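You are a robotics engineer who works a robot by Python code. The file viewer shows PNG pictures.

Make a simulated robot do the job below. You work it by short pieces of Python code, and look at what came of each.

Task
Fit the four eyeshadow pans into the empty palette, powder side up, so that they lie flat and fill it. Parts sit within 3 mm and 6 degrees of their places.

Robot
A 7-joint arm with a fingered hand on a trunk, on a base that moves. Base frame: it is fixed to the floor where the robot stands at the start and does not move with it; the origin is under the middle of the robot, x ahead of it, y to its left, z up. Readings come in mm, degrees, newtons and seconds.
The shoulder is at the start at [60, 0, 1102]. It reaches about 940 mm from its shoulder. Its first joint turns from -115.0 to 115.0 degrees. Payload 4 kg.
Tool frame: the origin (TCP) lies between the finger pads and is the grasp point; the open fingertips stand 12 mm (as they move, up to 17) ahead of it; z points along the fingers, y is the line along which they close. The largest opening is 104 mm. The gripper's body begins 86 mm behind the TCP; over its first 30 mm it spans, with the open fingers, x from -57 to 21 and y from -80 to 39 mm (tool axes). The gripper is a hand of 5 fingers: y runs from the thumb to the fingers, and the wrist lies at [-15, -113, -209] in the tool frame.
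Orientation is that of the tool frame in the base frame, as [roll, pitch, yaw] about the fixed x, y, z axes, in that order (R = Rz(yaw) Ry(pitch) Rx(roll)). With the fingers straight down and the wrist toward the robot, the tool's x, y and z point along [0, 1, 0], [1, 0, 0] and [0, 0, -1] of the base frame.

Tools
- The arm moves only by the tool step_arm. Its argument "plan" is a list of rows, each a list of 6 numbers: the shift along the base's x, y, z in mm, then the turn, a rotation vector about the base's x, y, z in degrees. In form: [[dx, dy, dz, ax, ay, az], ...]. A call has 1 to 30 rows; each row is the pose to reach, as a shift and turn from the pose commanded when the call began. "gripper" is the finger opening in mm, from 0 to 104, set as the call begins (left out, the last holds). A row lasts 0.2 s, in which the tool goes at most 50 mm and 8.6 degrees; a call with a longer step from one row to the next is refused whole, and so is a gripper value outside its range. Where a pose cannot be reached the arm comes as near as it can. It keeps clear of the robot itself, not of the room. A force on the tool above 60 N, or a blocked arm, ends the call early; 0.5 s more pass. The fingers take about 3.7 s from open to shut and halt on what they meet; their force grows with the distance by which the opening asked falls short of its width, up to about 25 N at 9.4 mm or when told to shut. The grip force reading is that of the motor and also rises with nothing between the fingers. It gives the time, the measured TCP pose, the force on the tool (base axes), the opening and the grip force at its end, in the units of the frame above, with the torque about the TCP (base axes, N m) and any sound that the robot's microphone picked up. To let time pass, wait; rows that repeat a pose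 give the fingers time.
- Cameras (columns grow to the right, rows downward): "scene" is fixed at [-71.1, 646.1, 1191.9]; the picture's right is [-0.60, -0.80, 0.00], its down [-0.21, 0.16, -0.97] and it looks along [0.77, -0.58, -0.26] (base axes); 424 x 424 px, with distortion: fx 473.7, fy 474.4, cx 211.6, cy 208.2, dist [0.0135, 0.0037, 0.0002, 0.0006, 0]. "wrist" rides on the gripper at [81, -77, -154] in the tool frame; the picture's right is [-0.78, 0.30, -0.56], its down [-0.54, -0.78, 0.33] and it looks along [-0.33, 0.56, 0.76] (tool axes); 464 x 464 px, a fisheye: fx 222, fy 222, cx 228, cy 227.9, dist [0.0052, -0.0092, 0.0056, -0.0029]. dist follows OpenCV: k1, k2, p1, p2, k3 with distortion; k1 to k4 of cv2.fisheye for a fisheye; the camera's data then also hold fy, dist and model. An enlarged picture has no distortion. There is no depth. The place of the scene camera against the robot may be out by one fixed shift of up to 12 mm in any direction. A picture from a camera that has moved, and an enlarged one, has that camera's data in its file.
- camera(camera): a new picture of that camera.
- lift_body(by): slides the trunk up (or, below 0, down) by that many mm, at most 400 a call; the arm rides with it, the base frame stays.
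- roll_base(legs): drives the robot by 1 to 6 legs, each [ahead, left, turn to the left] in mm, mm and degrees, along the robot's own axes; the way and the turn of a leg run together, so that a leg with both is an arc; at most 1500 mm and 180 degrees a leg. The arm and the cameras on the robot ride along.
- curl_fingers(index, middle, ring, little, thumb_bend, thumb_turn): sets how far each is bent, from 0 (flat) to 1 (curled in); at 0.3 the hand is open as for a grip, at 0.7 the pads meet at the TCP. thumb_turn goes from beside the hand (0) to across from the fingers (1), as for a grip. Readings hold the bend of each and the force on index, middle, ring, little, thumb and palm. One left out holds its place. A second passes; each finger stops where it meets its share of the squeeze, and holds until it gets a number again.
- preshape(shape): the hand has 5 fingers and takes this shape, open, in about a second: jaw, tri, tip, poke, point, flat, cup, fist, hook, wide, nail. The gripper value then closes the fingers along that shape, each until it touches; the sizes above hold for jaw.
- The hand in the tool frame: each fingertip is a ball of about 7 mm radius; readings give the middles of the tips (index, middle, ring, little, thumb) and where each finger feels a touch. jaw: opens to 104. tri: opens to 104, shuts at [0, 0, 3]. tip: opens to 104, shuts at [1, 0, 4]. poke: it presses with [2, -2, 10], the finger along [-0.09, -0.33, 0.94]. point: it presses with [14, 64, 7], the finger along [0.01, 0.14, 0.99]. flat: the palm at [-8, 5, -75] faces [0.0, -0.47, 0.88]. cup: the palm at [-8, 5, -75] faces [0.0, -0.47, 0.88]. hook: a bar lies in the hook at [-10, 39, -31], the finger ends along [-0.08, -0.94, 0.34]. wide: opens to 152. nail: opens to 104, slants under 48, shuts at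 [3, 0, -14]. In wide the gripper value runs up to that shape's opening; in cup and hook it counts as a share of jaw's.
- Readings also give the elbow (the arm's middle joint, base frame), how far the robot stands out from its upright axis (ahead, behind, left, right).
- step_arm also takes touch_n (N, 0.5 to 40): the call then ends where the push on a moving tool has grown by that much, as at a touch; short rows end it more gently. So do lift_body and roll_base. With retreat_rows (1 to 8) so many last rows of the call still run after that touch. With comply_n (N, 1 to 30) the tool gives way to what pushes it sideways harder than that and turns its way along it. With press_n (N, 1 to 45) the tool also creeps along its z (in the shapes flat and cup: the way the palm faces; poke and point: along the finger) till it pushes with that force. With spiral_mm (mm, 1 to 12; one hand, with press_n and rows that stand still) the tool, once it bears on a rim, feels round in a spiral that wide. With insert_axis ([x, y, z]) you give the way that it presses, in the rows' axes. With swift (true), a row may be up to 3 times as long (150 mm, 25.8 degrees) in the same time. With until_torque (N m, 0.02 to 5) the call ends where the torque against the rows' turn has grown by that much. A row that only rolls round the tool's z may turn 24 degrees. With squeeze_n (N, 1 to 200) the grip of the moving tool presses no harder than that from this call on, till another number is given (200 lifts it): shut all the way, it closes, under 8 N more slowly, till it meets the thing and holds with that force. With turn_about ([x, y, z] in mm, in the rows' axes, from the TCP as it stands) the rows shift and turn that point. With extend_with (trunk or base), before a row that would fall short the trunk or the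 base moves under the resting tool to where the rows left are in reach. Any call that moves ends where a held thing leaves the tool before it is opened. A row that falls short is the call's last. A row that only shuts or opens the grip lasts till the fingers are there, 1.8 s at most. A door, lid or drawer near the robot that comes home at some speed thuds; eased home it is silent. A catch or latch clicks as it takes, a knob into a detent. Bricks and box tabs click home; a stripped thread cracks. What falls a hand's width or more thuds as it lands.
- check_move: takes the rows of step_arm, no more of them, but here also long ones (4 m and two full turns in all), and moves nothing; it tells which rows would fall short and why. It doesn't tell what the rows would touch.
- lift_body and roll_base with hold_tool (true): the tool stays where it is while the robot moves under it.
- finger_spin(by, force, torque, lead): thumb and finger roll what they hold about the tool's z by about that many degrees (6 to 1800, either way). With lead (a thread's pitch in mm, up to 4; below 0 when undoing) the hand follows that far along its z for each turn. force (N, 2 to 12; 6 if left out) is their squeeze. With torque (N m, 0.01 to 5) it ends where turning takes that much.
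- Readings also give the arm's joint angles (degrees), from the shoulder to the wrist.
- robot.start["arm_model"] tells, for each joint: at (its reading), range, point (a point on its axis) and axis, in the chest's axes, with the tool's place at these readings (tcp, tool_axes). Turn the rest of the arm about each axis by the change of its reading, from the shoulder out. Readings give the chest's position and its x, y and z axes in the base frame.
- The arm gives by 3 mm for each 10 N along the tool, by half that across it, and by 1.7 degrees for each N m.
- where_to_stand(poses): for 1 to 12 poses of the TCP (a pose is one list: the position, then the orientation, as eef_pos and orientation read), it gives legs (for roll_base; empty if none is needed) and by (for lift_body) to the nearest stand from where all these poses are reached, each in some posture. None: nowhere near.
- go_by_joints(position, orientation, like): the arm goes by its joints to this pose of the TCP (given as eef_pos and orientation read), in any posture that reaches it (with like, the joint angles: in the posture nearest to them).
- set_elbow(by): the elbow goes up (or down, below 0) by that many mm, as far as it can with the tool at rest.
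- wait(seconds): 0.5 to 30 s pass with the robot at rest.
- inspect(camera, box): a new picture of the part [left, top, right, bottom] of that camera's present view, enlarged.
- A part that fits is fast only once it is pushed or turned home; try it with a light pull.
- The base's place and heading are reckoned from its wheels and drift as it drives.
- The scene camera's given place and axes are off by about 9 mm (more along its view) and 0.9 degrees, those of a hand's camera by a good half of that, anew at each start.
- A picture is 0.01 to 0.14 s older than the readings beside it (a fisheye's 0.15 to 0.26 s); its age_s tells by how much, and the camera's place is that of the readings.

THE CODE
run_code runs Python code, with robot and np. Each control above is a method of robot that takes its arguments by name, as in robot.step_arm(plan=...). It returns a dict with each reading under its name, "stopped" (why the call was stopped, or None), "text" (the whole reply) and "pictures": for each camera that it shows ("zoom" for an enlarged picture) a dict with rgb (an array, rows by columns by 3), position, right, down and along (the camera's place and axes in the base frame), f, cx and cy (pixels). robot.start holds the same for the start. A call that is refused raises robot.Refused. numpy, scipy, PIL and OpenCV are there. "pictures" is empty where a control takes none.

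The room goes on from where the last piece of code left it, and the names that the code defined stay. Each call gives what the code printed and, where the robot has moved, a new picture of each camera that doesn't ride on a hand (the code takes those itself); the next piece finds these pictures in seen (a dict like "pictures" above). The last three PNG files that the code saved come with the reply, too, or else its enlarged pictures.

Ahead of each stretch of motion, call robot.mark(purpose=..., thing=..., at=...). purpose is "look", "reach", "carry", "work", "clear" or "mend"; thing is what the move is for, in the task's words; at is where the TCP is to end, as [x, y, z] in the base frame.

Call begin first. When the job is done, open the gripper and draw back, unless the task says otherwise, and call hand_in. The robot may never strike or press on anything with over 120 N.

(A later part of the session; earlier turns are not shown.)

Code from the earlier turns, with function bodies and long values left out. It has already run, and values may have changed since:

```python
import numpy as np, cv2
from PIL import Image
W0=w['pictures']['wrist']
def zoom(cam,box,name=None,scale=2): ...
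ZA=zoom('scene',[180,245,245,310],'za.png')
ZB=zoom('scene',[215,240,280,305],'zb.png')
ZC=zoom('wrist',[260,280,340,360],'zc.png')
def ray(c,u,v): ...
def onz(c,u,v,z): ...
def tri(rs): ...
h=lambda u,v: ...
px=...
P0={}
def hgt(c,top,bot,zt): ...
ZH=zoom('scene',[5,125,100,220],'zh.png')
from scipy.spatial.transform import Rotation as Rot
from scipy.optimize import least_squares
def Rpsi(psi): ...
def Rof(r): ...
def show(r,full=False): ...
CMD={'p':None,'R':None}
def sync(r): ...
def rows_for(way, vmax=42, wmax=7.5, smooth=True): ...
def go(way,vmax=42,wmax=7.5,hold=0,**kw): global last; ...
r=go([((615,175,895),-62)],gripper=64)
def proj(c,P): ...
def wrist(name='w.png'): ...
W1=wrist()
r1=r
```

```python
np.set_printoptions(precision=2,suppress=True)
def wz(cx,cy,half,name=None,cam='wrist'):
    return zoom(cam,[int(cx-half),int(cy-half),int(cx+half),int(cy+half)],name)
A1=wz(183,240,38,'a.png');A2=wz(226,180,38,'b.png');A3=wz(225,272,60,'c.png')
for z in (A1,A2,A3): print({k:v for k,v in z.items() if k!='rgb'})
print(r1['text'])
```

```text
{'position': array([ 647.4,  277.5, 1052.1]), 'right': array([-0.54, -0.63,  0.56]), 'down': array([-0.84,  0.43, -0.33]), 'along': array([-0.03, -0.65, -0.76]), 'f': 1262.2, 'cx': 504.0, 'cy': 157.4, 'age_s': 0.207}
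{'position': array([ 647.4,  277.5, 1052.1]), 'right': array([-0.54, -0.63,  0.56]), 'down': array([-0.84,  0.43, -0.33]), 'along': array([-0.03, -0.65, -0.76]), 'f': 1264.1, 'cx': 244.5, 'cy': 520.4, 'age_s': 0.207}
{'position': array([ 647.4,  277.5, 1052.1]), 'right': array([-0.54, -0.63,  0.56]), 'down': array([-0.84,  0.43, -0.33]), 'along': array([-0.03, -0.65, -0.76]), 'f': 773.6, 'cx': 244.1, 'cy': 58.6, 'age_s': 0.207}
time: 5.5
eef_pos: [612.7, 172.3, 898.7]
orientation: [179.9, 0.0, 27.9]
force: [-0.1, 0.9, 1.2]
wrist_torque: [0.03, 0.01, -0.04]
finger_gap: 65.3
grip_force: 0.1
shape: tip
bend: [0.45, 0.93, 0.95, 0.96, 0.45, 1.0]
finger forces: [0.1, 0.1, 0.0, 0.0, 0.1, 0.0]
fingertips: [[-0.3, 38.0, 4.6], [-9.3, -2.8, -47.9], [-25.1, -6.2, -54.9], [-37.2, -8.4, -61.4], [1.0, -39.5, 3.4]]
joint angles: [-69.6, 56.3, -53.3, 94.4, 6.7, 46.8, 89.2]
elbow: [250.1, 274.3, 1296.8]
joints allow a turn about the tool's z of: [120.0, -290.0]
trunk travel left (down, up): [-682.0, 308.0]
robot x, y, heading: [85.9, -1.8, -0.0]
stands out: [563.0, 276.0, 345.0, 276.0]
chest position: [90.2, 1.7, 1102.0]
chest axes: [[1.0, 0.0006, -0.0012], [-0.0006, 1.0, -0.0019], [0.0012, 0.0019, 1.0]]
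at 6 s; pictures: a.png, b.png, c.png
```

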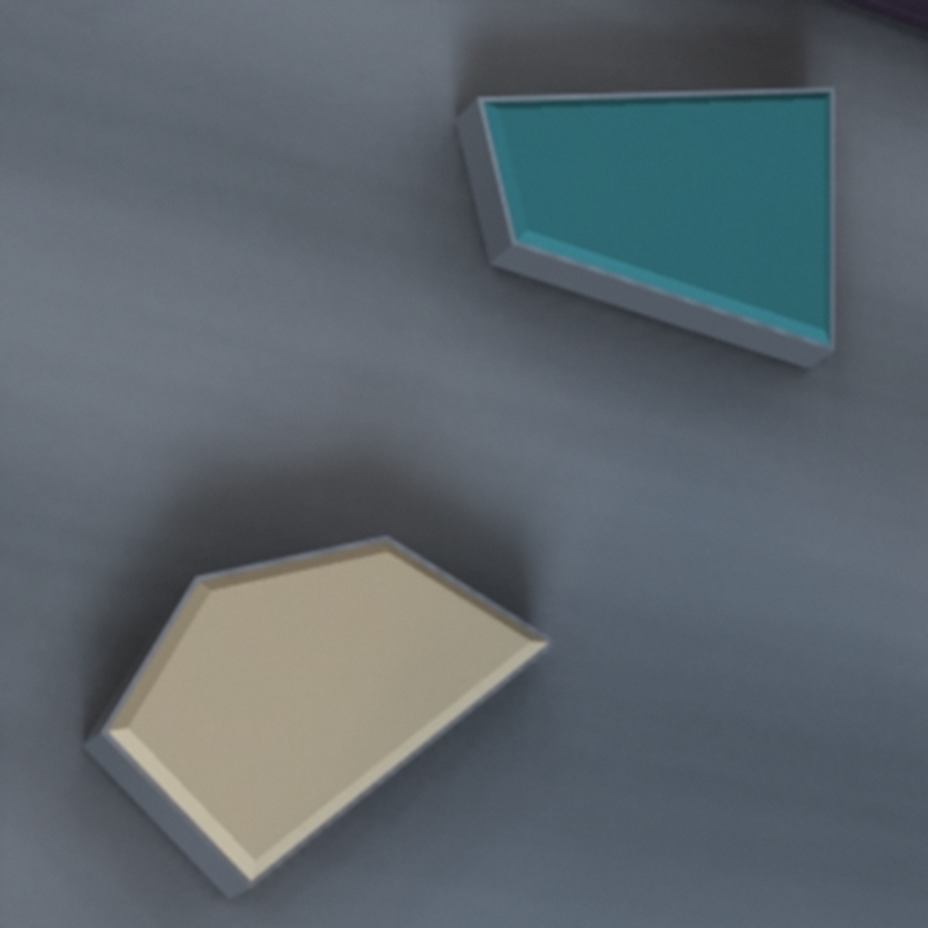

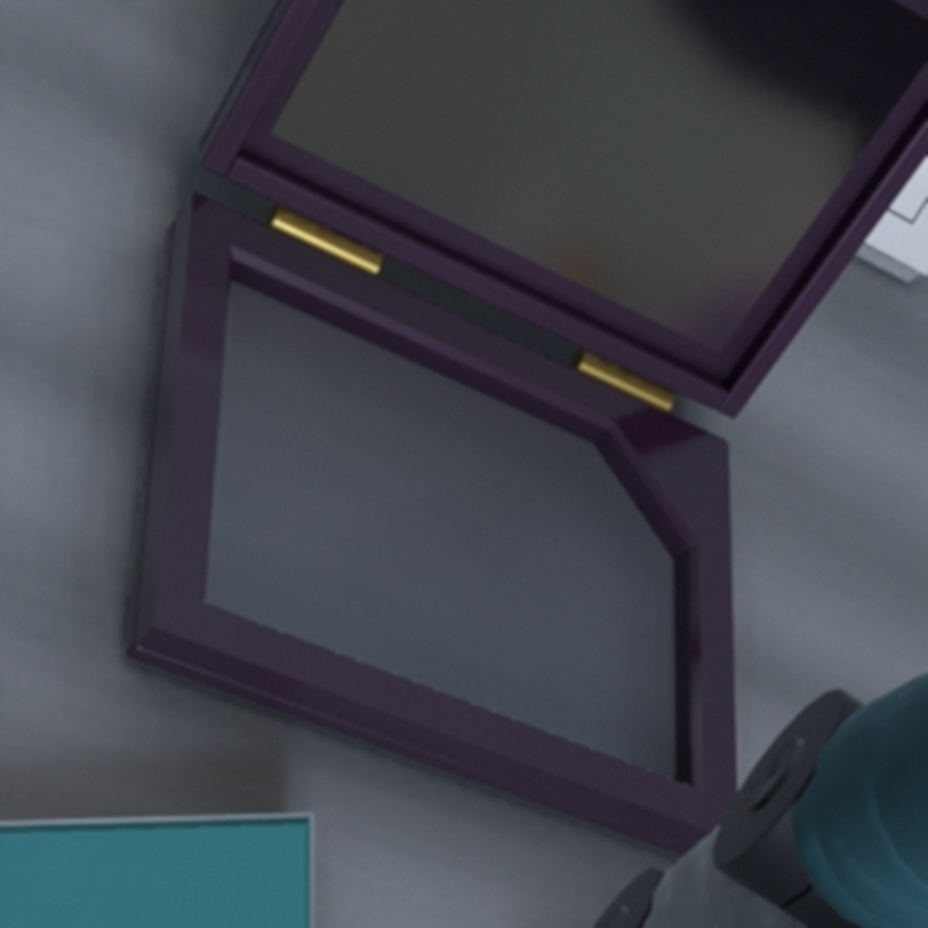

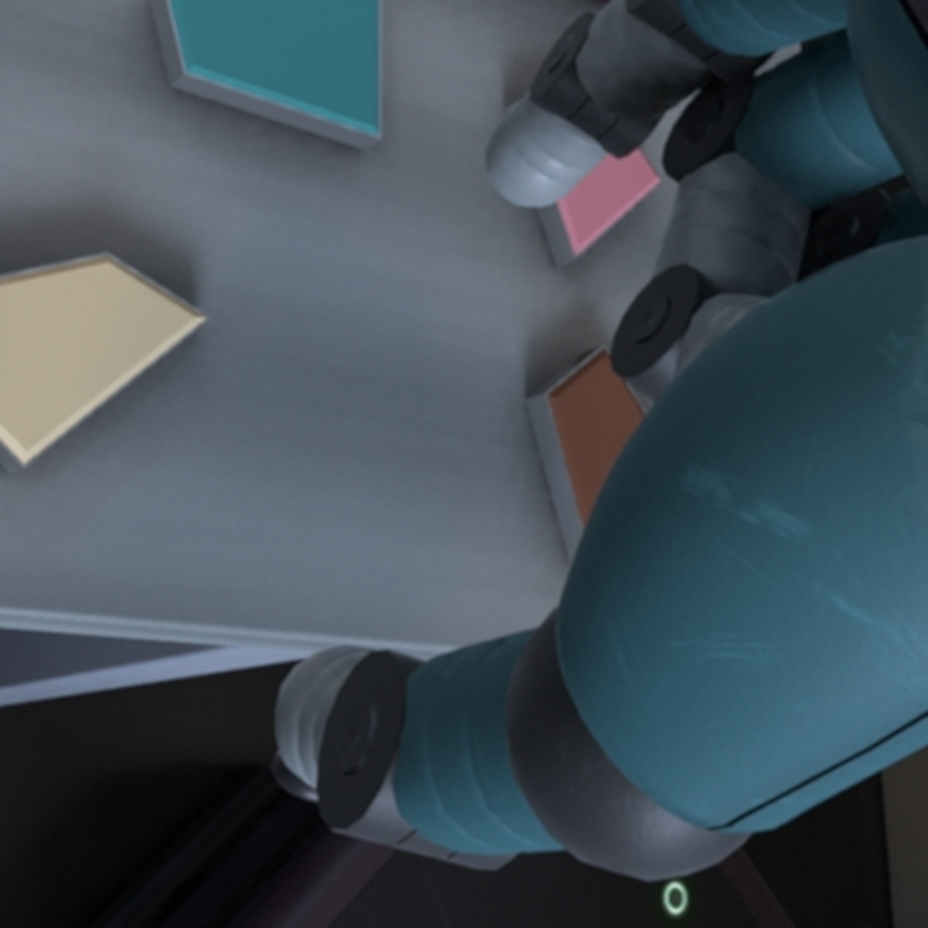

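```python
S1=wz(203,232,32,None,'scene')
def tipsw(r): return np.array(r['eef_pos'])+Rof(r).apply(np.array(r['fingertips']))
def overlay(c,name,polys=(),balls=(),scale=2,gain=1.0):
    im=cv2.resize(np.clip(c['rgb'].astype(float)*gain,0,255).astype(np.uint8),None,fx=scale,fy=scale,interpolation=cv2.INTER_CUBIC)
    f=lambda q:((q+.5)*scale-.5)
    for P in polys:
        q=f(proj(c,P));cv2.polylines(im,[(q*16).round().astype(np.int32)],True,(255,255,0),1,cv2.LINE_AA,4)
    for p,rad in balls:
        o=np.array(c['position']);d=p-o;d/=np.linalg.norm(d);a=np.cross(d,[0,0,1.]);a/=np.linalg.norm(a);b=np.cross(d,a)
        t=np.linspace(0,2*np.pi,40)[:,None];q=f(proj(c,p+rad*(np.cos(t)*a+np.sin(t)*b)))
        cv2.polylines(im,[(q*16).round().astype(np.int32)],True,(255,0,0),1,cv2.LINE_AA,4)
    Image.fromarray(im).save(name)
T=tipsw(r1)
overlay(S1,'a.png',balls=[(T[0],7),(T[4],7)]);overlay(A3,'b.png',balls=[(T[0],7),(T[4],7)])
print(proj(S1,T[[0,4]])*2+.5,proj(A3,T[[0,4]])*2+.5)
T=tipsw(robot.start);overlay(ZH,'c.png',balls=[(t,7) for t in T]);print(proj(ZH,T)*2+.5)
```

```text
[[419.95 545.2 ]
 [157.95 706.33]] [[549.18 167.67]
 [346.14 729.58]]
[[111.92 529.22]
 [242.06 515.42]
 [362.38 473.39]
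 [465.75 335.24]
 [468.97 690.38]]
at 6 s; pictures: a.png, b.png, c.png
```

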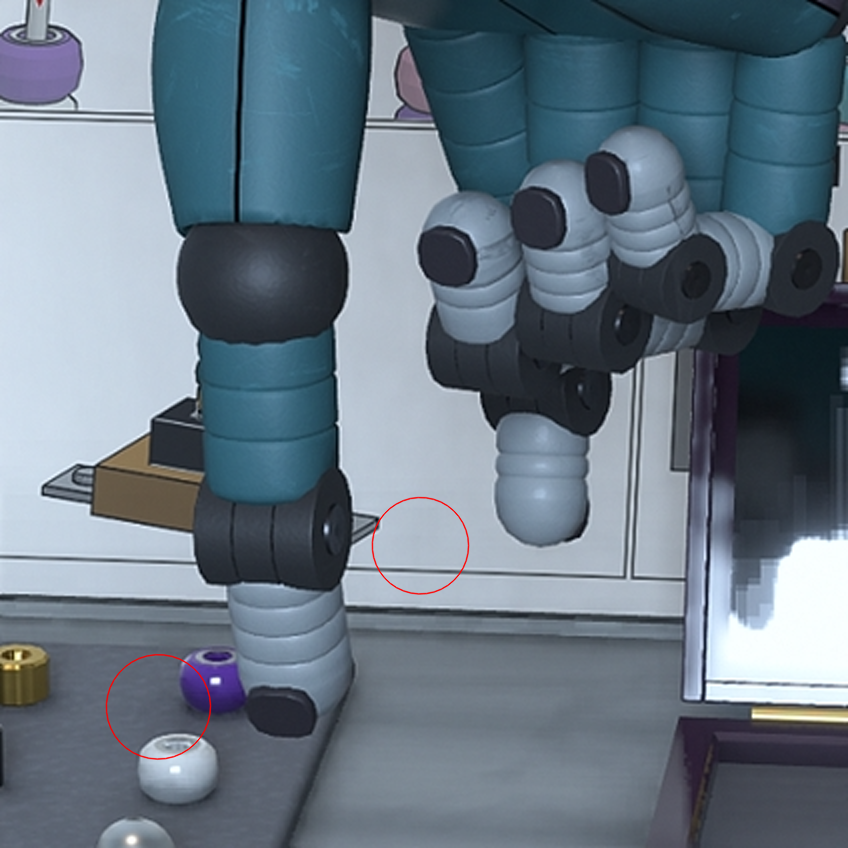

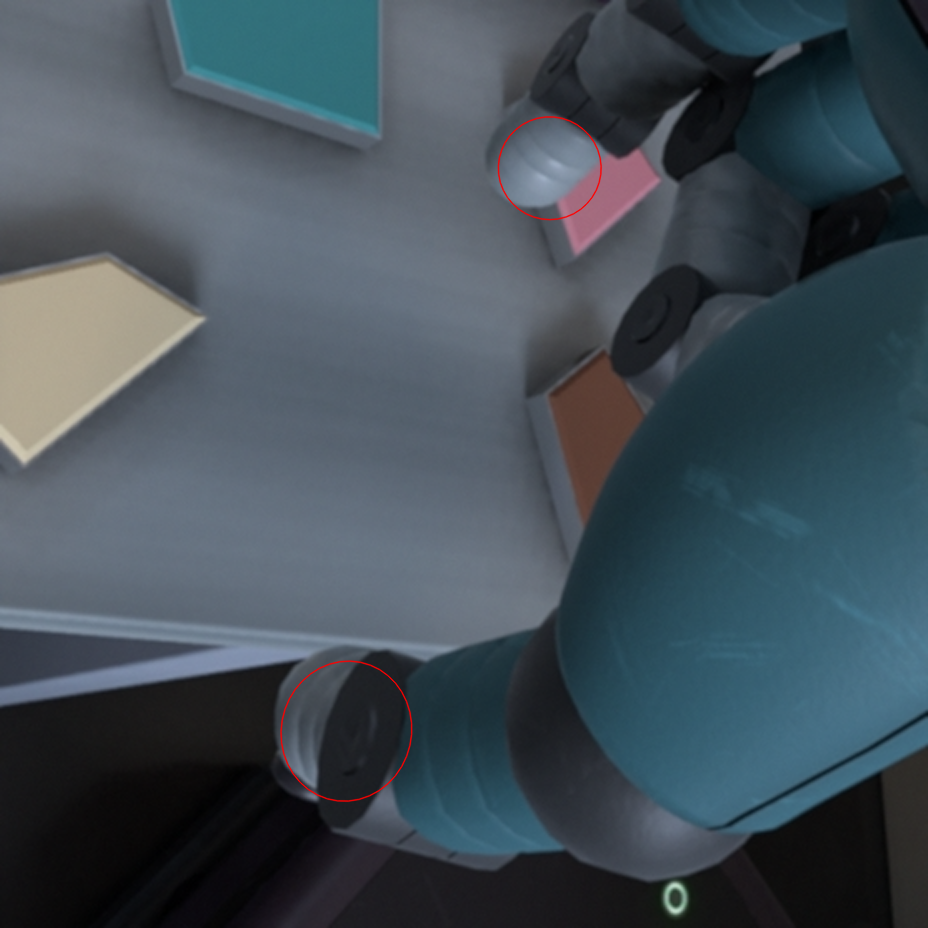

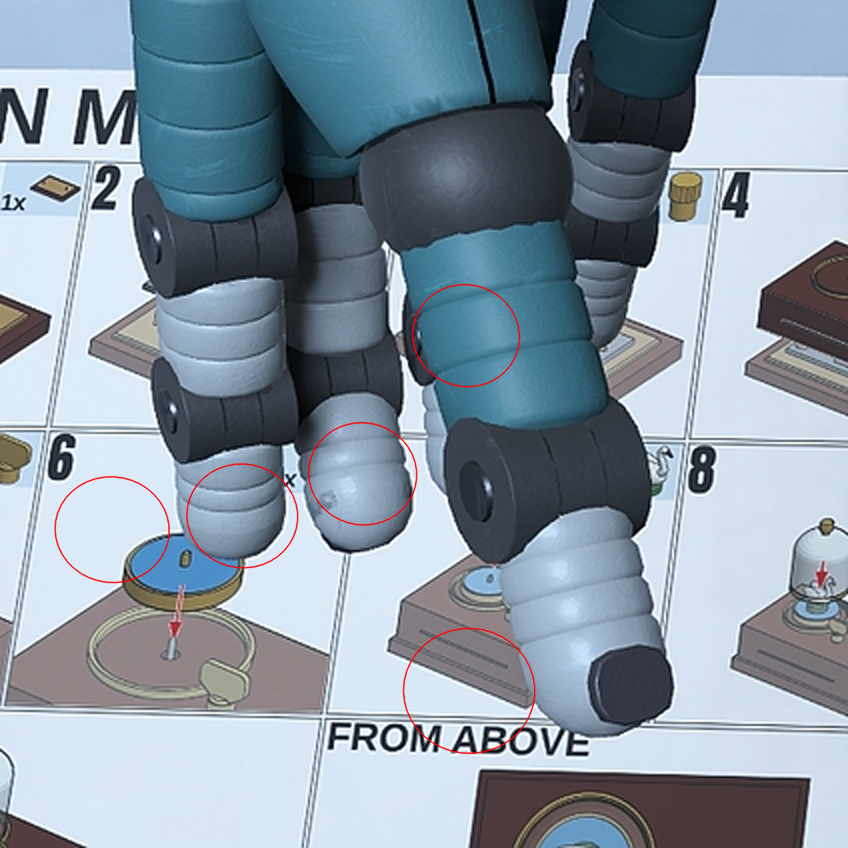

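```python
POSE={'v0':robot.start,'v1':r1}   # tool poses
OBS=[]  # (cam, view or None for scene, point name, px(2x), sigma)
TOBS=[] # fingertip obs (cam, is_wrist, view, finger idx, px, sigma)
def add(c,v,names,pts,s=2.0):
    for n,q in zip(names.split(),pts): OBS.append((c,v,n,np.array(h(*q)),s/2))
add(ZB,None,'r0 r1 r2 r3',px['brown'][1]);add(ZB,None,'p0 p1 p2 p3',px['pink'][1]);add(ZA,None,'t0 t1 t2 t3',px['teal'][1]);add(ZA,None,'b0 b1 b2 b3 b4',px['beige'][1])
add(ZB,None,'o0 o1 o2 o3',px['outer'][1]);add(ZB,None,'i0 i1 i2 i3 i4',px['inner'][1],4)
add(ZA,None,'t0_ t1_ b0_ b1_ b4_',[(379,462),(659,480),(176,681),(410,596),(74,638)]);add(ZB,None,'r0_ r1_ p0_ p1_',[(546,804),(776,770),(525,602),(695,544)])
add(ZC,'v0','r0 r1 r3 r2 p0 p1',[(285,375),(346,448),(325,286),(366,313),(385,264),(451,302)])
add(A1,'v1','t0 t1 t2 t3 t0_ t1_ t3_',[(513,243),(833,349),(834,89),(479,97),(491,265),(808,368),(458,121)])
add(A1,'v1','b0 b1 b2 b3 b4 b0_ b4_',[(251,886),(552,642),(388,535),(197,578),(102,733),(231,899),(85,747)])
add(A2,'v1','i0 i1 i2 i3 i4 o0 o2 o3',[(203,602),(693,785),(692,548),(612,423),(231,248),(152,625),(727,441),(193,193)],4)
add(A2,'v1','i2f i3f i4f',[(673,560),(595,443),(229,279)],3);add(ZB,None,'i3f i4f',[(519,246),(133,229)],3)
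add(A3,'v1','p0 p1 r3 r2',[(576,257),(662,179),(546,393),(603,347)])
TOBS+=[(S1,False,'v1',0,h(542,499),1.5),(S1,False,'v1',4,h(295,668),3),(ZH,False,'v0',0,h(232,508),1.5),(ZH,False,'v0',1,h(358,501),1.5),(ZH,False,'v0',4,h(594,668),2),(A3,True,'v1',0,h(536,158),1),(A3,True,'v1',4,h(353,724),3)]
def camM(c): return np.array([c['right'],c['down'],c['along']]).T
def mk(c,p,M): d=dict(c);d['position']=p;d['right'],d['down'],d['along']=M.T;return d
def toolpose(r,dv=np.zeros(6)): return np.array(r['eef_pos'])+dv[:3],Rot.from_rotvec(dv[3:],degrees=True).as_matrix()@Rof(r).as_matrix()
_p,_R=toolpose(r1);WP=_R.T@(W1['position']-_p);WM=Rot.from_matrix(_R.T@camM(W1)).as_matrix()
_p,_R=toolpose(robot.start);print(WP,_R.T@(W0['position']-_p),Rot.from_matrix(WM.T@_R.T@camM(W0)).as_rotvec(degrees=True))
def cam_tool(c,dw): return mk(c,WP+dw[:3],Rot.from_rotvec(dw[3:],degrees=True).as_matrix()@WM)
def cam_w(c,dw,dv=np.zeros(6)):
    R=Rot.from_matrix(camM(c)).as_matrix()@WM.T;p=c['position']-R@WP+dv[:3];R=Rot.from_rotvec(dv[3:],degrees=True).as_matrix()@R
    return mk(c,p+R@(WP+dw[:3]),R@Rot.from_rotvec(dw[3:],degrees=True).as_matrix()@WM)
def cam_s(c,ds): return mk(c,c['position']+ds[:3],Rot.from_rotvec(ds[3:],degrees=True).as_matrix()@camM(c))
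SOL={};ZPRIOR=[]
def zof(n,Z):
    if n.endswith('_'): return Z[0]
    if n.endswith('f'): return Z[0]+Z[3]
    if n[0] in 'io': return Z[0]+Z[2]
    if n[0].isupper(): return Z[0]+Z[3]+Z[1]
    return Z[0]+Z[1]
def BA(verbose=True):
    names=sorted({o[2].rstrip('_f') for o in OBS});vs=list(POSE)
    xy0=[]
    for n in names:
        o=[o for o in OBS if o[2].rstrip('_f')==n][-1];xy0.append(onz(o[0],*o[3],780)[:2])
    x0=np.r_[np.zeros(12),772,7.5,9,4,np.zeros(6*len(vs)),np.ravel(xy0)]
    def un(x): return x[:6],x[6:12],x[12:16],dict(zip(vs,x[16:16+6*len(vs)].reshape(-1,6))),dict(zip(names,x[16+6*len(vs):].reshape(-1,2)))
    groups={}
    for o in OBS: groups.setdefault(id(o[0]),[]).append(o)
    def res(x):
        dw,ds,Z,dv,XY=un(x);R=[]
        for g in groups.values():
            c,v=g[0][:2];C=cam_s(c,ds) if v is None else cam_w(c,dw,dv[v])
            P=np.array([[*XY[o[2].rstrip('_f')],zof(o[2],Z)] for o in g])
            R.append(((proj(C,P)-np.array([o[3] for o in g]))/np.array([o[4] for o in g])[:,None]).ravel())
        for c,isw,v,i,q,s in TOBS:
            t=np.array(POSE[v]['fingertips'][i])
            if isw: R.append((proj(cam_tool(c,dw),t)[0]-q)/s)
            else: p,M=toolpose(POSE[v],dv[v]);R.append((proj(cam_s(c,ds),p+M@t)[0]-q)/s)
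        R+=[dw/[3,3,3,.35,.35,.35],ds/[10,10,10,.7,.7,.7]]
        for v in vs: R.append(dv[v]/([3,3,.7,.1,.1,.3] if v=='v0' else [.5,.5,.5,.1,.1,.1]))
        for z,s in ZPRIOR: R.append([(Z[0]-z)/s])
        return np.concatenate(R)
    s=least_squares(res,x0,loss='soft_l1',f_scale=2);dw,ds,Z,dv,XY=un(s.x);SOL.update(dw=dw,ds=ds,Z=Z,dv=dv,XY=XY)
    sd=np.sqrt(np.diag(np.linalg.pinv(s.jac.T@s.jac)))
    if verbose:
        print('dw',dw,'+-',sd[:6],'\nds',ds,'\nZ',Z,'+-',sd[12:16]);print({k:v.round(2).tolist() for k,v in dv.items()})
        r=res(s.x);flat=[o for g in groups.values() for o in g];n=len(flat)
        print('rms',np.sqrt(np.mean(r[:2*n]**2)),[(o[1],o[2],e.round(1).tolist()) for o,e in zip(flat,r[:2*n].reshape(-1,2)) if np.linalg.norm(e)>2],'tips',r[2*n:2*n+2*len(TOBS)])
def poly(k): return np.array([SOL['XY'][n] for n in sorted(SOL['XY']) if n[0]==k])
def desc(P):
    e=np.roll(P,-1,0)-P;a=np.degrees(np.arctan2(e[:,1],e[:,0]));print(P.round(1).tolist(),'\n  L',np.linalg.norm(e,axis=1),'dir',a,'int',180-(a-np.roll(a,1))%360)
BA()
for k in 'btrpio': print(k,end=' ');desc(poly(k))
```

```text
[  79.89  -76.47 -153.53] [  79.67  -78.6  -152.66] [-0.14  0.12  0.22]
dw [ 0.07 -2.32 -2.55 -0.2   0.06  0.36] +- [0.75 0.87 1.13 0.21 0.13 0.22] 
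ds [2.89 9.53 4.08 0.38 0.41 0.52] 
Z [781.28   7.07   9.22   4.18] +- [0.97 0.14 0.41 0.54]
{'v0': [2.82, 0.17, -0.2, -0.03, 0.02, 0.02], 'v1': [-0.08, -0.03, 0.09, 0.02, -0.04, 0.02]}
rms 0.6319764278917495 [(None, 'b3', [-2.8, 0.7]), ('v1', 'i4', [1.2, 1.9]), ('v1', 'i4f', [-3.2, -1.4])] tips [-0.34  1.06 -1.54 -0.81 -0.26  0.36 -0.11 -1.96  0.37  0.93  1.34  0.66
 -1.9  -2.35]
b [[630.6, 182.5], [633.4, 137.4], [654.3, 147.4], [661.2, 168.4], [652.6, 186.3]] 
  L [45.25 23.19 22.07 19.93 22.31] dir [ -86.48   25.65   71.75  115.59 -170.17] int [ 96.31  67.87 133.89 136.17 105.75]
t [[676.2, 111.8], [643.6, 79.8], [673.3, 55.1], [694.2, 104.1]] 
  L [45.66 38.64 53.26 19.49] dir [-135.59  -39.71   66.97  156.99] int [112.58  84.12  73.32  89.98]
r [[543.2, 95.9], [531.2, 61.6], [577.1, 60.2], [578.3, 81.0]] 
  L [36.4  45.94 20.82 38.07] dir [-109.35   -1.64   86.73  157.01] int [ 86.36  72.29  91.63 109.72]
p [[596.9, 52.6], [597.4, 15.9], [626.3, 16.9], [633.0, 40.2]] 
  L [36.67 28.89 24.27 38.23] dir [-89.14   2.02  73.83 161.16] int [ 70.3   88.84 108.19  92.67]
i [[706.0, 52.6], [648.2, -10.6], [680.6, -41.0], [703.6, -40.4], [750.3, 10.3]] 
  L [85.56 44.46 23.02 68.96 61.25] dir [-132.45  -43.19    1.37   47.41  136.39] int [ 88.84  90.74 135.43 133.97  91.02]
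o [[706.2, 62.2], [638.9, -11.7], [693.4, -63.1], [761.3, 10.6]] 
  L [ 99.98  74.91 100.21  75.5 ] dir [-132.31  -43.34   47.35  136.84] int [89.15 91.03 89.31 90.51]
at 6 s; pictures: none, as the robot has not moved
```

```python
w=robot.camera(camera='wrist');print(w.keys(),w['text']);print({k:v for k,v in w['pictures']['wrist'].items() if k!='rgb'})
np.set_printoptions(precision=4);print(WM.T);np.set_printoptions(precision=2)
print(robot.check_move(plan=[[0,0,0,0,0,0]])['text'],tipsw(r1))
```

```text
dict_keys(['stopped', 'text', 'taken', 'pictures']) taken
{'position': array([ 647.4,  277.5, 1052.1]), 'right': array([-0.54, -0.63,  0.56]), 'down': array([-0.84,  0.43, -0.33]), 'along': array([-0.03, -0.65, -0.76]), 'f': 222.0, 'cx': 228.0, 'cy': 227.9, 'fy': 222.0, 'dist': array([ 0.01, -0.01,  0.01, -0.  ]), 'model': 'fisheye', 'age_s': 0.207}
[[-0.7742  0.2997 -0.5574]
 [-0.5383 -0.775   0.3311]
 [-0.3328  0.5564  0.7613]]
every row is in reach
fingertips at the last pose, as now bent (base frame): [[633.0, 140.0, 892.0], [605.0, 172.0, 944.0], [589.0, 168.0, 951.0], [578.0, 163.0, 958.0], [596.0, 208.0, 893.0]] [[630.22 138.57 894.17]
 [603.13 170.5  946.6 ]
 [587.57 166.12 953.59]
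 [575.84 162.41 960.09]
 [595.1  207.67 895.23]]
at 6 s; pictures: scene
```

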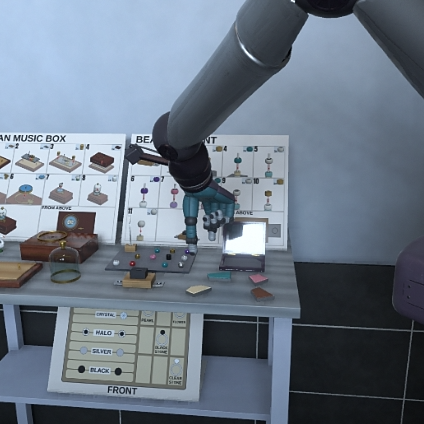

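```python
def com(P):
    x,y=P.T;x2,y2=np.roll(x,-1),np.roll(y,-1);c=x*y2-x2*y;return np.array([((x+x2)*c).sum(),((y+y2)*c).sum()])/(3*c.sum())
def dirv(a): return np.array([np.cos(np.radians(a)),np.sin(np.radians(a))])
def pinch(P,ei,et,off=0):
    # index on edge ei, thumb on edge et; off along tool x
    n=len(P);E=lambda i:(P[(i+1)%n]-P[i])/np.linalg.norm(P[(i+1)%n]-P[i]);N=lambda i:np.array([E(i)[1],-E(i)[0]])
    a=N(ei)-N(et);a/=np.linalg.norm(a);psi=np.degrees(np.arctan2(a[1],a[0]));c=com(P)+off*dirv(psi+90);pts=[];info=[]
    for i in(ei,et):
        t,s=np.linalg.solve(np.c_[a,-E(i)],P[i]-c);pts.append(c+t*a);info.append((round(s,1),round(np.linalg.norm(P[(i+1)%n]-P[i]),1)))
    bi=pts[0]+6.7*N(ei);bt=pts[1]+7.8*N(et)
    return dict(psi=psi,mid=(pts[0]+pts[1])/2,w=np.linalg.norm(pts[0]-pts[1]),info=info,bi=bi,bt=bt,bm=(bi+bt)/2)
g=pinch(poly('b'),1,4,-2.5);print(g)
r=go([((*g['bm'],815),g['psi'])],gripper=54,vmax=30);show(r);r2=r;POSE['v2']=r
W2=wrist(None);_p,_R=toolpose(r);print(_R.T@(W2['position']-_p))
def look(r,center=None,half=44,names=('a.png','b.png')):
    W=wrist(None);c=np.array(r['eef_pos'])-[0,0,10] if center is None else np.array(center)
    q=proj(cam_w(W,SOL['dw']),c)[0];a=wz(*q,half,names[0])
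    q=proj(cam_s(robot.start['pictures']['scene'],SOL['ds']),c)[0];b=wz(*q,32,names[1],'scene')
    return a,b
B1,S2=look(r,(*g['bm'],800),50)
```

```text
{'psi': np.float64(-72.26051987254044), 'mid': array([641.78, 163.9 ]), 'w': np.float64(40.93893038004827), 'info': [(np.float64(16.2), np.float64(23.2)), (np.float64(17.3), np.float64(22.3))], 'bi': array([650.92, 138.36]), 'bt': array([634.21, 191.08]), 'bm': array([642.57, 164.72])}
{'stopped': None, 'time': 6.8, 'eef_pos': [642.5, 162.9, 817.2], 'orientation': [180.0, 0.0, 17.9], 'force': [0.3, 0.3, 1.2], 'finger_gap': 52.4, 'grip_force': 0.0, 'finger forces': [0.0, 0.1, 0.0, 0.0, 0.0, 0.1], 'fingertips': [[0.0, 34.4, 3.7], [-9.3, -2.9, -46.8], [-25.1, -6.2, -54.9], [-35.8, -7.9, -62.6], [0.6, -35.7, 2.7]], 'joint angles': [-61.4, 69.0, -49.0, 83.9, 12.5, 49.7, 97.0]}
[  81.01  -75.77 -154.  ]
at 7 s; pictures: scene, a.png, b.png
```

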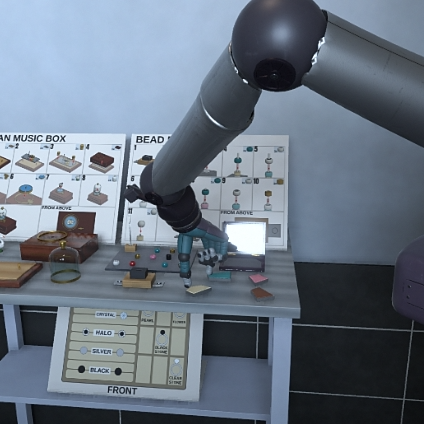

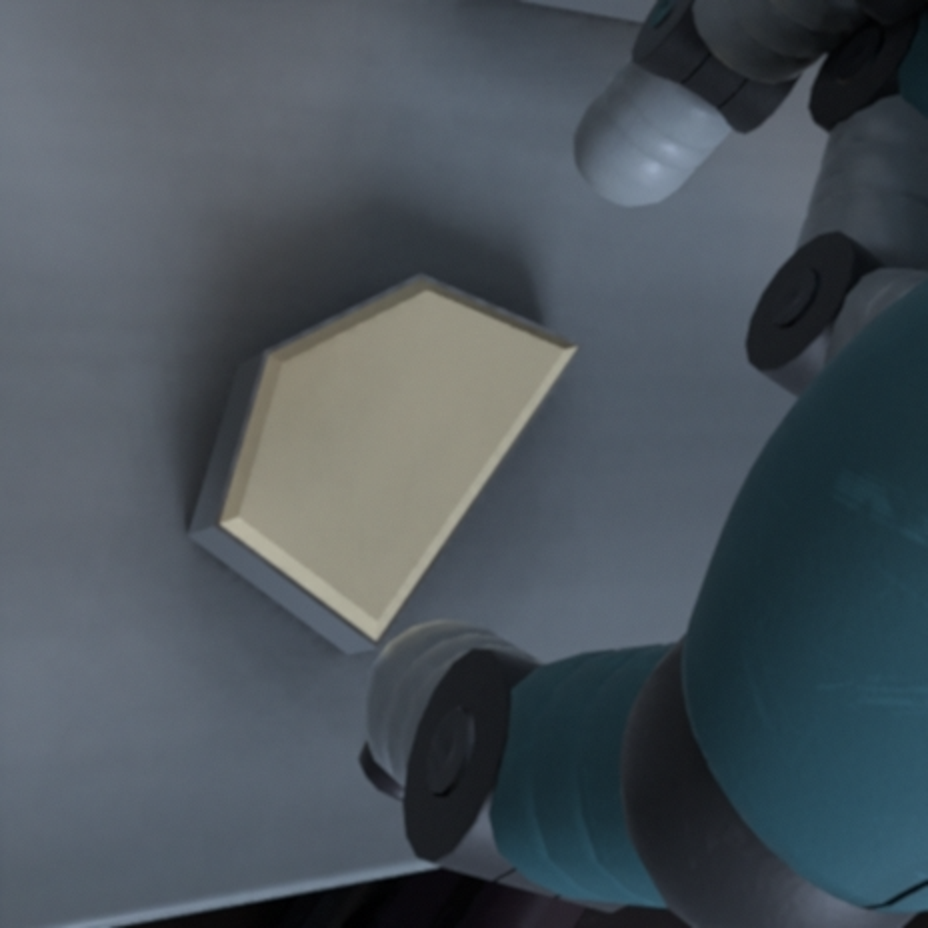

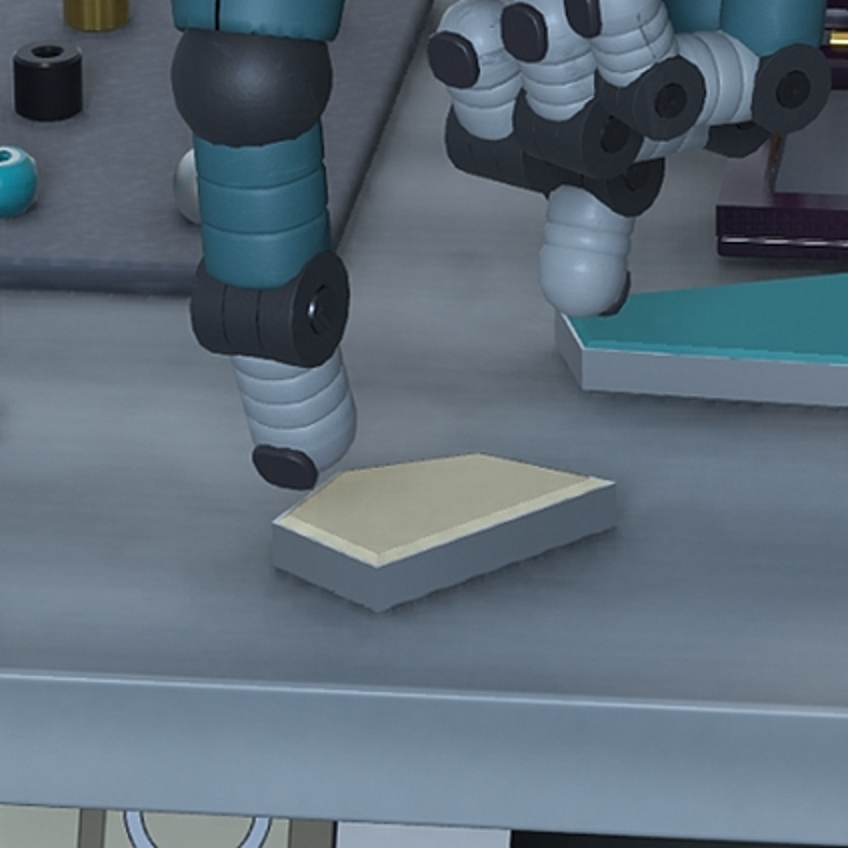

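```python
WP=np.array([81,-77,-154.])
def regview(v,r,c):
    R=Rot.from_matrix(camM(c)).as_matrix()@WM.T;p=c['position']-R@WP
    POSE[v]=dict(eef_pos=p,orientation=Rot.from_matrix(R).as_euler('xyz',degrees=True),fingertips=r['fingertips'],read=r['eef_pos'],cmd=CMD['p'].copy())
regview('v0',robot.start,W0);regview('v1',r1,W1);regview('v2',r2,B1)
add(B1,'v2','b0 b1 b2 b3 b4 b4_ b0_ b3_',[(377,644),(581,346),(422,272),(264,352),(216,524),(187,536),(347,656),(239,366)])
OBS[:]=[o for o in OBS if not(o[1] is None and o[2] in('b3','b2','p2','r2'))]
TOBS+=[(B1,True,'v2',0,h(633,148),2),(B1,True,'v2',4,h(452,707),4),(S2,False,'v2',0,h(584,273),2),(S2,False,'v2',4,h(301,425),3)]
q=proj(cam_w(W2,SOL['dw']),[[700,0,790],[672,88,788]]);print(q)
B2=wz(*q[1],50,'b.png')
BA();desc(poly('b'))
def tp(v): return toolpose(POSE[v],SOL['dv'][v])
print(tp('v2')[0],POSE['v2'])
g=pinch(poly('b'),1,4,-2.5);print(g)
Z=SOL['Z'];t=np.array(r2['fingertips']);p,M=tp('v2')
P3=lambda P,z:np.c_[P,np.full(len(P),z)]
overlay(cam_w(B1,SOL['dw'],SOL['dv']['v2']),'a.png',[P3(poly('b'),Z[0]+Z[1])],[(p+M@t[0],6.5),(p+M@t[4],7.5)])
```

```text
[[248.75 162.32]
 [229.18 209.95]]
dw [-0.57 -1.83 -4.25 -0.11  0.15  0.42] +- [0.77 0.89 1.05 0.2  0.13 0.22] 
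ds [ 2.5  11.28  1.37  0.37  0.24  0.4 ] 
Z [779.98   7.13   9.31   4.26] +- [0.7  0.14 0.41 0.54]
{'v0': [3.0, 3.05, 0.22, -0.08, 0.01, -0.01], 'v1': [1.02, 0.39, -0.47, 0.1, -0.11, -0.01], 'v2': [-1.31, -0.52, 0.32, -0.03, 0.02, 0.06]}
rms 0.597767156850908 [('v1', 'i4', [1.2, 1.9]), ('v1', 'i4f', [-3.1, -1.4])] tips [-0.1   1.13 -1.22 -0.98  0.01  0.56  0.29 -1.78 -0.05  0.81 -0.36  2.78
 -2.27 -2.38  3.92 -4.83 -1.8   3.32  1.24 -0.99  0.05 -1.07]
[[631.6, 182.2], [634.2, 136.9], [655.2, 146.6], [662.4, 168.2], [653.7, 185.9]] 
  L [45.37 23.15 22.74 19.67 22.48] dir [ -86.71   24.88   71.48  116.1  -170.61] int [ 96.1   68.41 133.41 135.38 106.71]
[641.4  161.23 817.58] {'eef_pos': array([642.71, 161.74, 817.25]), 'orientation': array([179.9 ,  -0.06,  17.66]), 'fingertips': [[0.0, 34.4, 3.7], [-9.3, -2.9, -46.8], [-25.1, -6.2, -54.9], [-35.8, -7.9, -62.6], [0.6, -35.7, 2.7]], 'read': [642.5, 162.9, 817.2], 'cmd': array([642.57, 164.72, 815.  ])}
{'psi': np.float64(-72.8634587423354), 'mid': array([642.8 , 163.37]), 'w': np.float64(41.16407463183782), 'info': [(np.float64(16.2), np.float64(23.2)), (np.float64(17.2), np.float64(22.5))], 'bi': array([651.68, 137.63]), 'bt': array([635.46, 190.74]), 'bm': array([643.57, 164.18])}
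at 7 s; pictures: b.png, a.png
```

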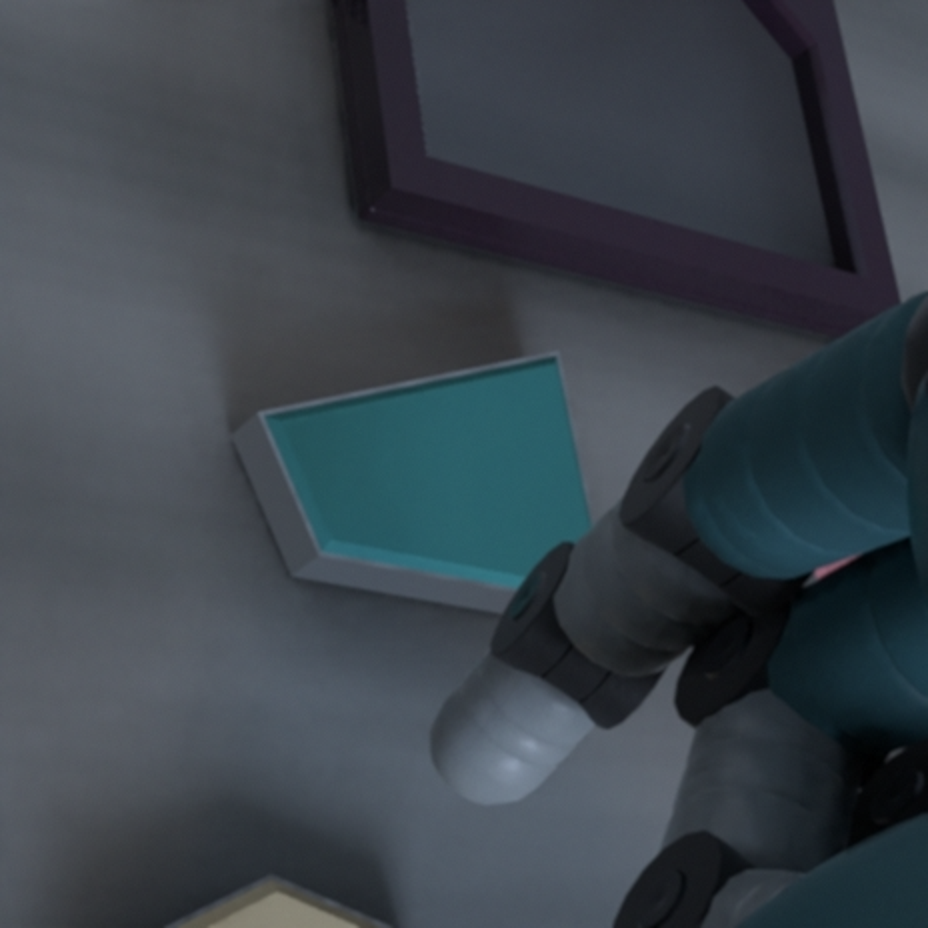

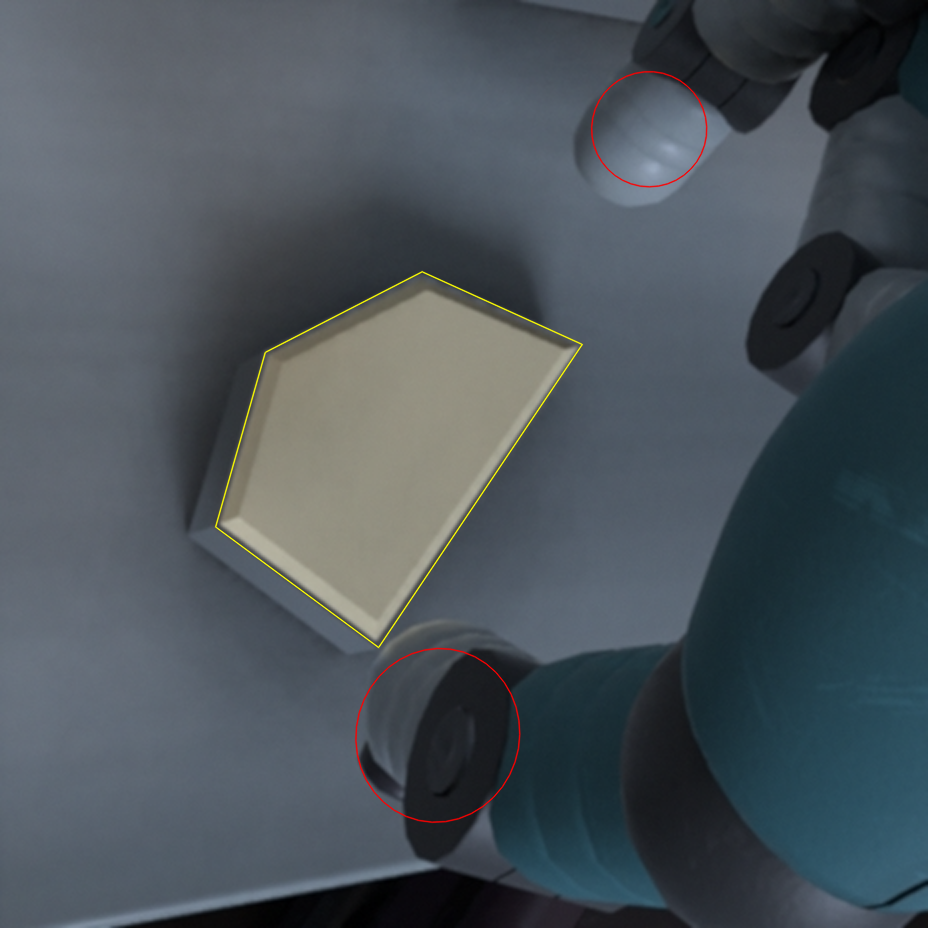

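```python
add(B2,'v2','t0 t2 t3 t0_ t3_',[(319,553),(558,352),(259,412),(291,576),(233,437)])
add(B2,'v2','i0 i1 i2 i2f o0',[(426,156),(857,273),(814,46),(793,61),(391,188)],3)
def BA(verbose=True):
    names=sorted({o[2].rstrip('_f') for o in OBS});vs=list(POSE);tk=sorted({(t[2],t[3]) for t in TOBS})
    xy0=[]
    for n in names:
        o=[o for o in OBS if o[2].rstrip('_f')==n][-1];xy0.append(SOL['XY'].get(n,onz(o[0],*o[3],788)[:2]))
    x0=np.r_[SOL['dw'],SOL['ds'],SOL['Z'],np.zeros(6*len(vs)),np.ravel(xy0),np.zeros(3*len(tk))]
    a=16+6*len(vs);b=a+2*len(names)
    def un(x): return x[:6],x[6:12],x[12:16],dict(zip(vs,x[16:a].reshape(-1,6))),dict(zip(names,x[a:b].reshape(-1,2))),dict(zip(tk,x[b:].reshape(-1,3)))
    groups={}
    for o in OBS: groups.setdefault(id(o[0]),[]).append(o)
    def res(x):
        dw,ds,Z,dv,XY,dt=un(x);R=[]
        for g in groups.values():
            c,v=g[0][:2];C=cam_s(c,ds) if v is None else cam_w(c,dw,dv[v])
            P=np.array([[*XY[o[2].rstrip('_f')],zof(o[2],Z)] for o in g])
            R.append(((proj(C,P)-np.array([o[3] for o in g]))/np.array([o[4] for o in g])[:,None]).ravel())
        for c,isw,v,i,q,s in TOBS:
            t=np.array(POSE[v]['fingertips'][i])+dt[(v,i)]
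            if isw: R.append((proj(cam_tool(c,dw),t)[0]-q)/s)
            else: p,M=toolpose(POSE[v],dv[v]);R.append((proj(cam_s(c,ds),p+M@t)[0]-q)/s)
        R+=[dw/[3,3,3,.35,.35,.35],ds/[10,10,10,.7,.7,.7]]
        for v in vs: R.append(dv[v]/([3,3,1,.1,.1,.3] if v=='v0' else [.8,.8,.8,.1,.1,.1]))
        for k in tk: R.append(dt[k]/([.4,.4,.4] if k[0]=='v0' else [.4,3,.6]))
        for z,s in ZPRIOR: R.append([(Z[0]-z)/s])
        return np.concatenate(R)
    s=least_squares(res,x0,loss='soft_l1',f_scale=2);dw,ds,Z,dv,XY,dt=un(s.x);SOL.update(dw=dw,ds=ds,Z=Z,dv=dv,XY=XY,dt=dt)
    sd=np.sqrt(np.diag(np.linalg.pinv(s.jac.T@s.jac)))
    if verbose:
        print('dw',dw,'+-',sd[:6],'\nds',ds,'\nZ',Z,'+-',sd[12:16]);print({k:v.round(2).tolist() for k,v in dv.items()},{k:v.round(1).tolist() for k,v in dt.items()})
        r=res(s.x);flat=[o for g in groups.values() for o in g];n=len(flat)
        print('rms',np.sqrt(np.mean(r[:2*n]**2)),[(o[1],o[2],e.round(1).tolist()) for o,e in zip(flat,r[:2*n].reshape(-1,2)) if np.linalg.norm(e)>2],'tips',r[2*n:2*n+2*len(TOBS)])
BA()
for k in 'bti': desc(poly(k))
g=pinch(poly('b'),1,4,-2.5);print(g)
p,M=tp('v2');print(p,[p+M@(t[i]+SOL['dt'][('v2',i)]) for i in (0,4)])
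```

```text
dw [-0.38 -0.46 -4.57 -0.08  0.11  0.33] +- [0.8  1.45 1.15 0.18 0.13 0.22] 
ds [3.29 8.82 0.8  0.37 0.23 0.45] 
Z [780.14   7.14   9.56   4.55] +- [1.   0.13 0.37 0.49]
{'v0': [1.77, 1.75, 0.26, -0.04, 0.01, -0.04], 'v1': [0.94, 0.11, -1.07, 0.07, -0.04, -0.13], 'v2': [-1.18, -0.29, 0.8, -0.03, -0.0, 0.19]} {('v0', 0): [-0.0, 0.0, -0.1], ('v0', 1): [0.1, -0.0, 0.3], ('v0', 4): [-0.0, 0.0, -0.2], ('v1', 0): [0.4, 2.2, -0.4], ('v1', 4): [-0.6, 0.6, -0.2], ('v2', 0): [0.1, -0.8, 0.5], ('v2', 4): [-0.0, 3.3, 0.3]}
rms 0.5763158917724115 [('v1', 'i4', [1.3, 1.9]), ('v1', 'i4f', [-3.0, -1.4])] tips [ 0.44  0.73 -0.98 -0.26 -0.05  0.28  0.19 -0.9  -0.03  0.57  0.27  0.16
 -1.85 -0.75  1.72 -0.26 -1.18  0.96 -1.27  0.31  1.21 -1.91]
[[632.0, 180.9], [634.7, 135.6], [655.7, 145.3], [662.9, 166.9], [654.2, 184.6]] 
  L [45.37 23.17 22.76 19.69 22.49] dir [ -86.62   24.9    71.53  116.28 -170.52] int [ 96.09  68.48 133.37 135.25 106.8 ]
[[677.8, 109.7], [644.9, 77.8], [674.7, 53.0], [695.7, 102.0]] 
  L [45.8  38.74 53.32 19.48] dir [-135.85  -39.76   66.82  156.82] int [112.67  83.91  73.42  89.99]
[[707.4, 50.6], [649.4, -12.1], [681.5, -43.0], [704.8, -42.4], [751.8, 8.2]] 
  L [85.43 44.6  23.29 69.01 61.44] dir [-132.77  -43.81    1.38   47.13  136.3 ] int [ 89.07  91.04 134.81 134.25  90.83]
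{'psi': np.float64(-72.80976572249224), 'mid': array([643.33, 162.07]), 'w': np.float64(41.18002483252416), 'info': [(np.float64(16.2), np.float64(23.2)), (np.float64(17.2), np.float64(22.5))], 'bi': array([652.23, 136.32]), 'bt': array([635.96, 189.43]), 'bm': array([644.09, 162.88])}
[641.53 161.45 818.06] [array([651.94, 129.45, 813.9 ]), array([632.16, 192.48, 815.03])]
at 7 s; pictures: none, as the robot has not moved
```

```python
tgt=CMD['p']+[2.0,1.9,-26.2]
r=go([(CMD['p']+[2,1.9,-12],g['psi']),(tgt,g['psi'])],vmax=7,touch_n=3);show(r);r3=r
C1,S3=look(r,(*g['bm'],790),46);regview('v3',r,C1);print(POSE['v3'])
```

```text
{'stopped': "stopped in row 5: the force on the tool changed by as much as was asked; the commanded pose now lies on the row's line, as far along as the tool got", 'time': 8.8, 'eef_pos': [645.6, 165.5, 791.0], 'orientation': [179.9, 0.0, 17.4], 'force': [0.6, -0.1, 1.1], 'finger_gap': 54.1, 'grip_force': 0.1, 'finger forces': [1.5, 0.1, 0.0, 0.0, 0.1, 0.0], 'fingertips': [[0.0, 34.4, 3.7], [-9.3, -2.9, -46.8], [-25.1, -6.2, -54.9], [-35.8, -7.9, -62.6], [0.6, -35.7, 2.7]], 'joint angles': [-60.3, 72.3, -47.8, 81.7, 13.4, 49.1, 98.4]}
{'eef_pos': array([645.37, 163.64, 791.83]), 'orientation': array([179.85,  -0.12,  17.17]), 'fingertips': [[0.0, 34.4, 3.7], [-9.3, -2.9, -46.8], [-25.1, -6.2, -54.9], [-35.8, -7.9, -62.6], [0.6, -35.7, 2.7]], 'read': [645.6, 165.5, 791.0], 'cmd': array([645.6, 165.5, 791. ])}
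at 9 s; pictures: scene, a.png, b.png
```

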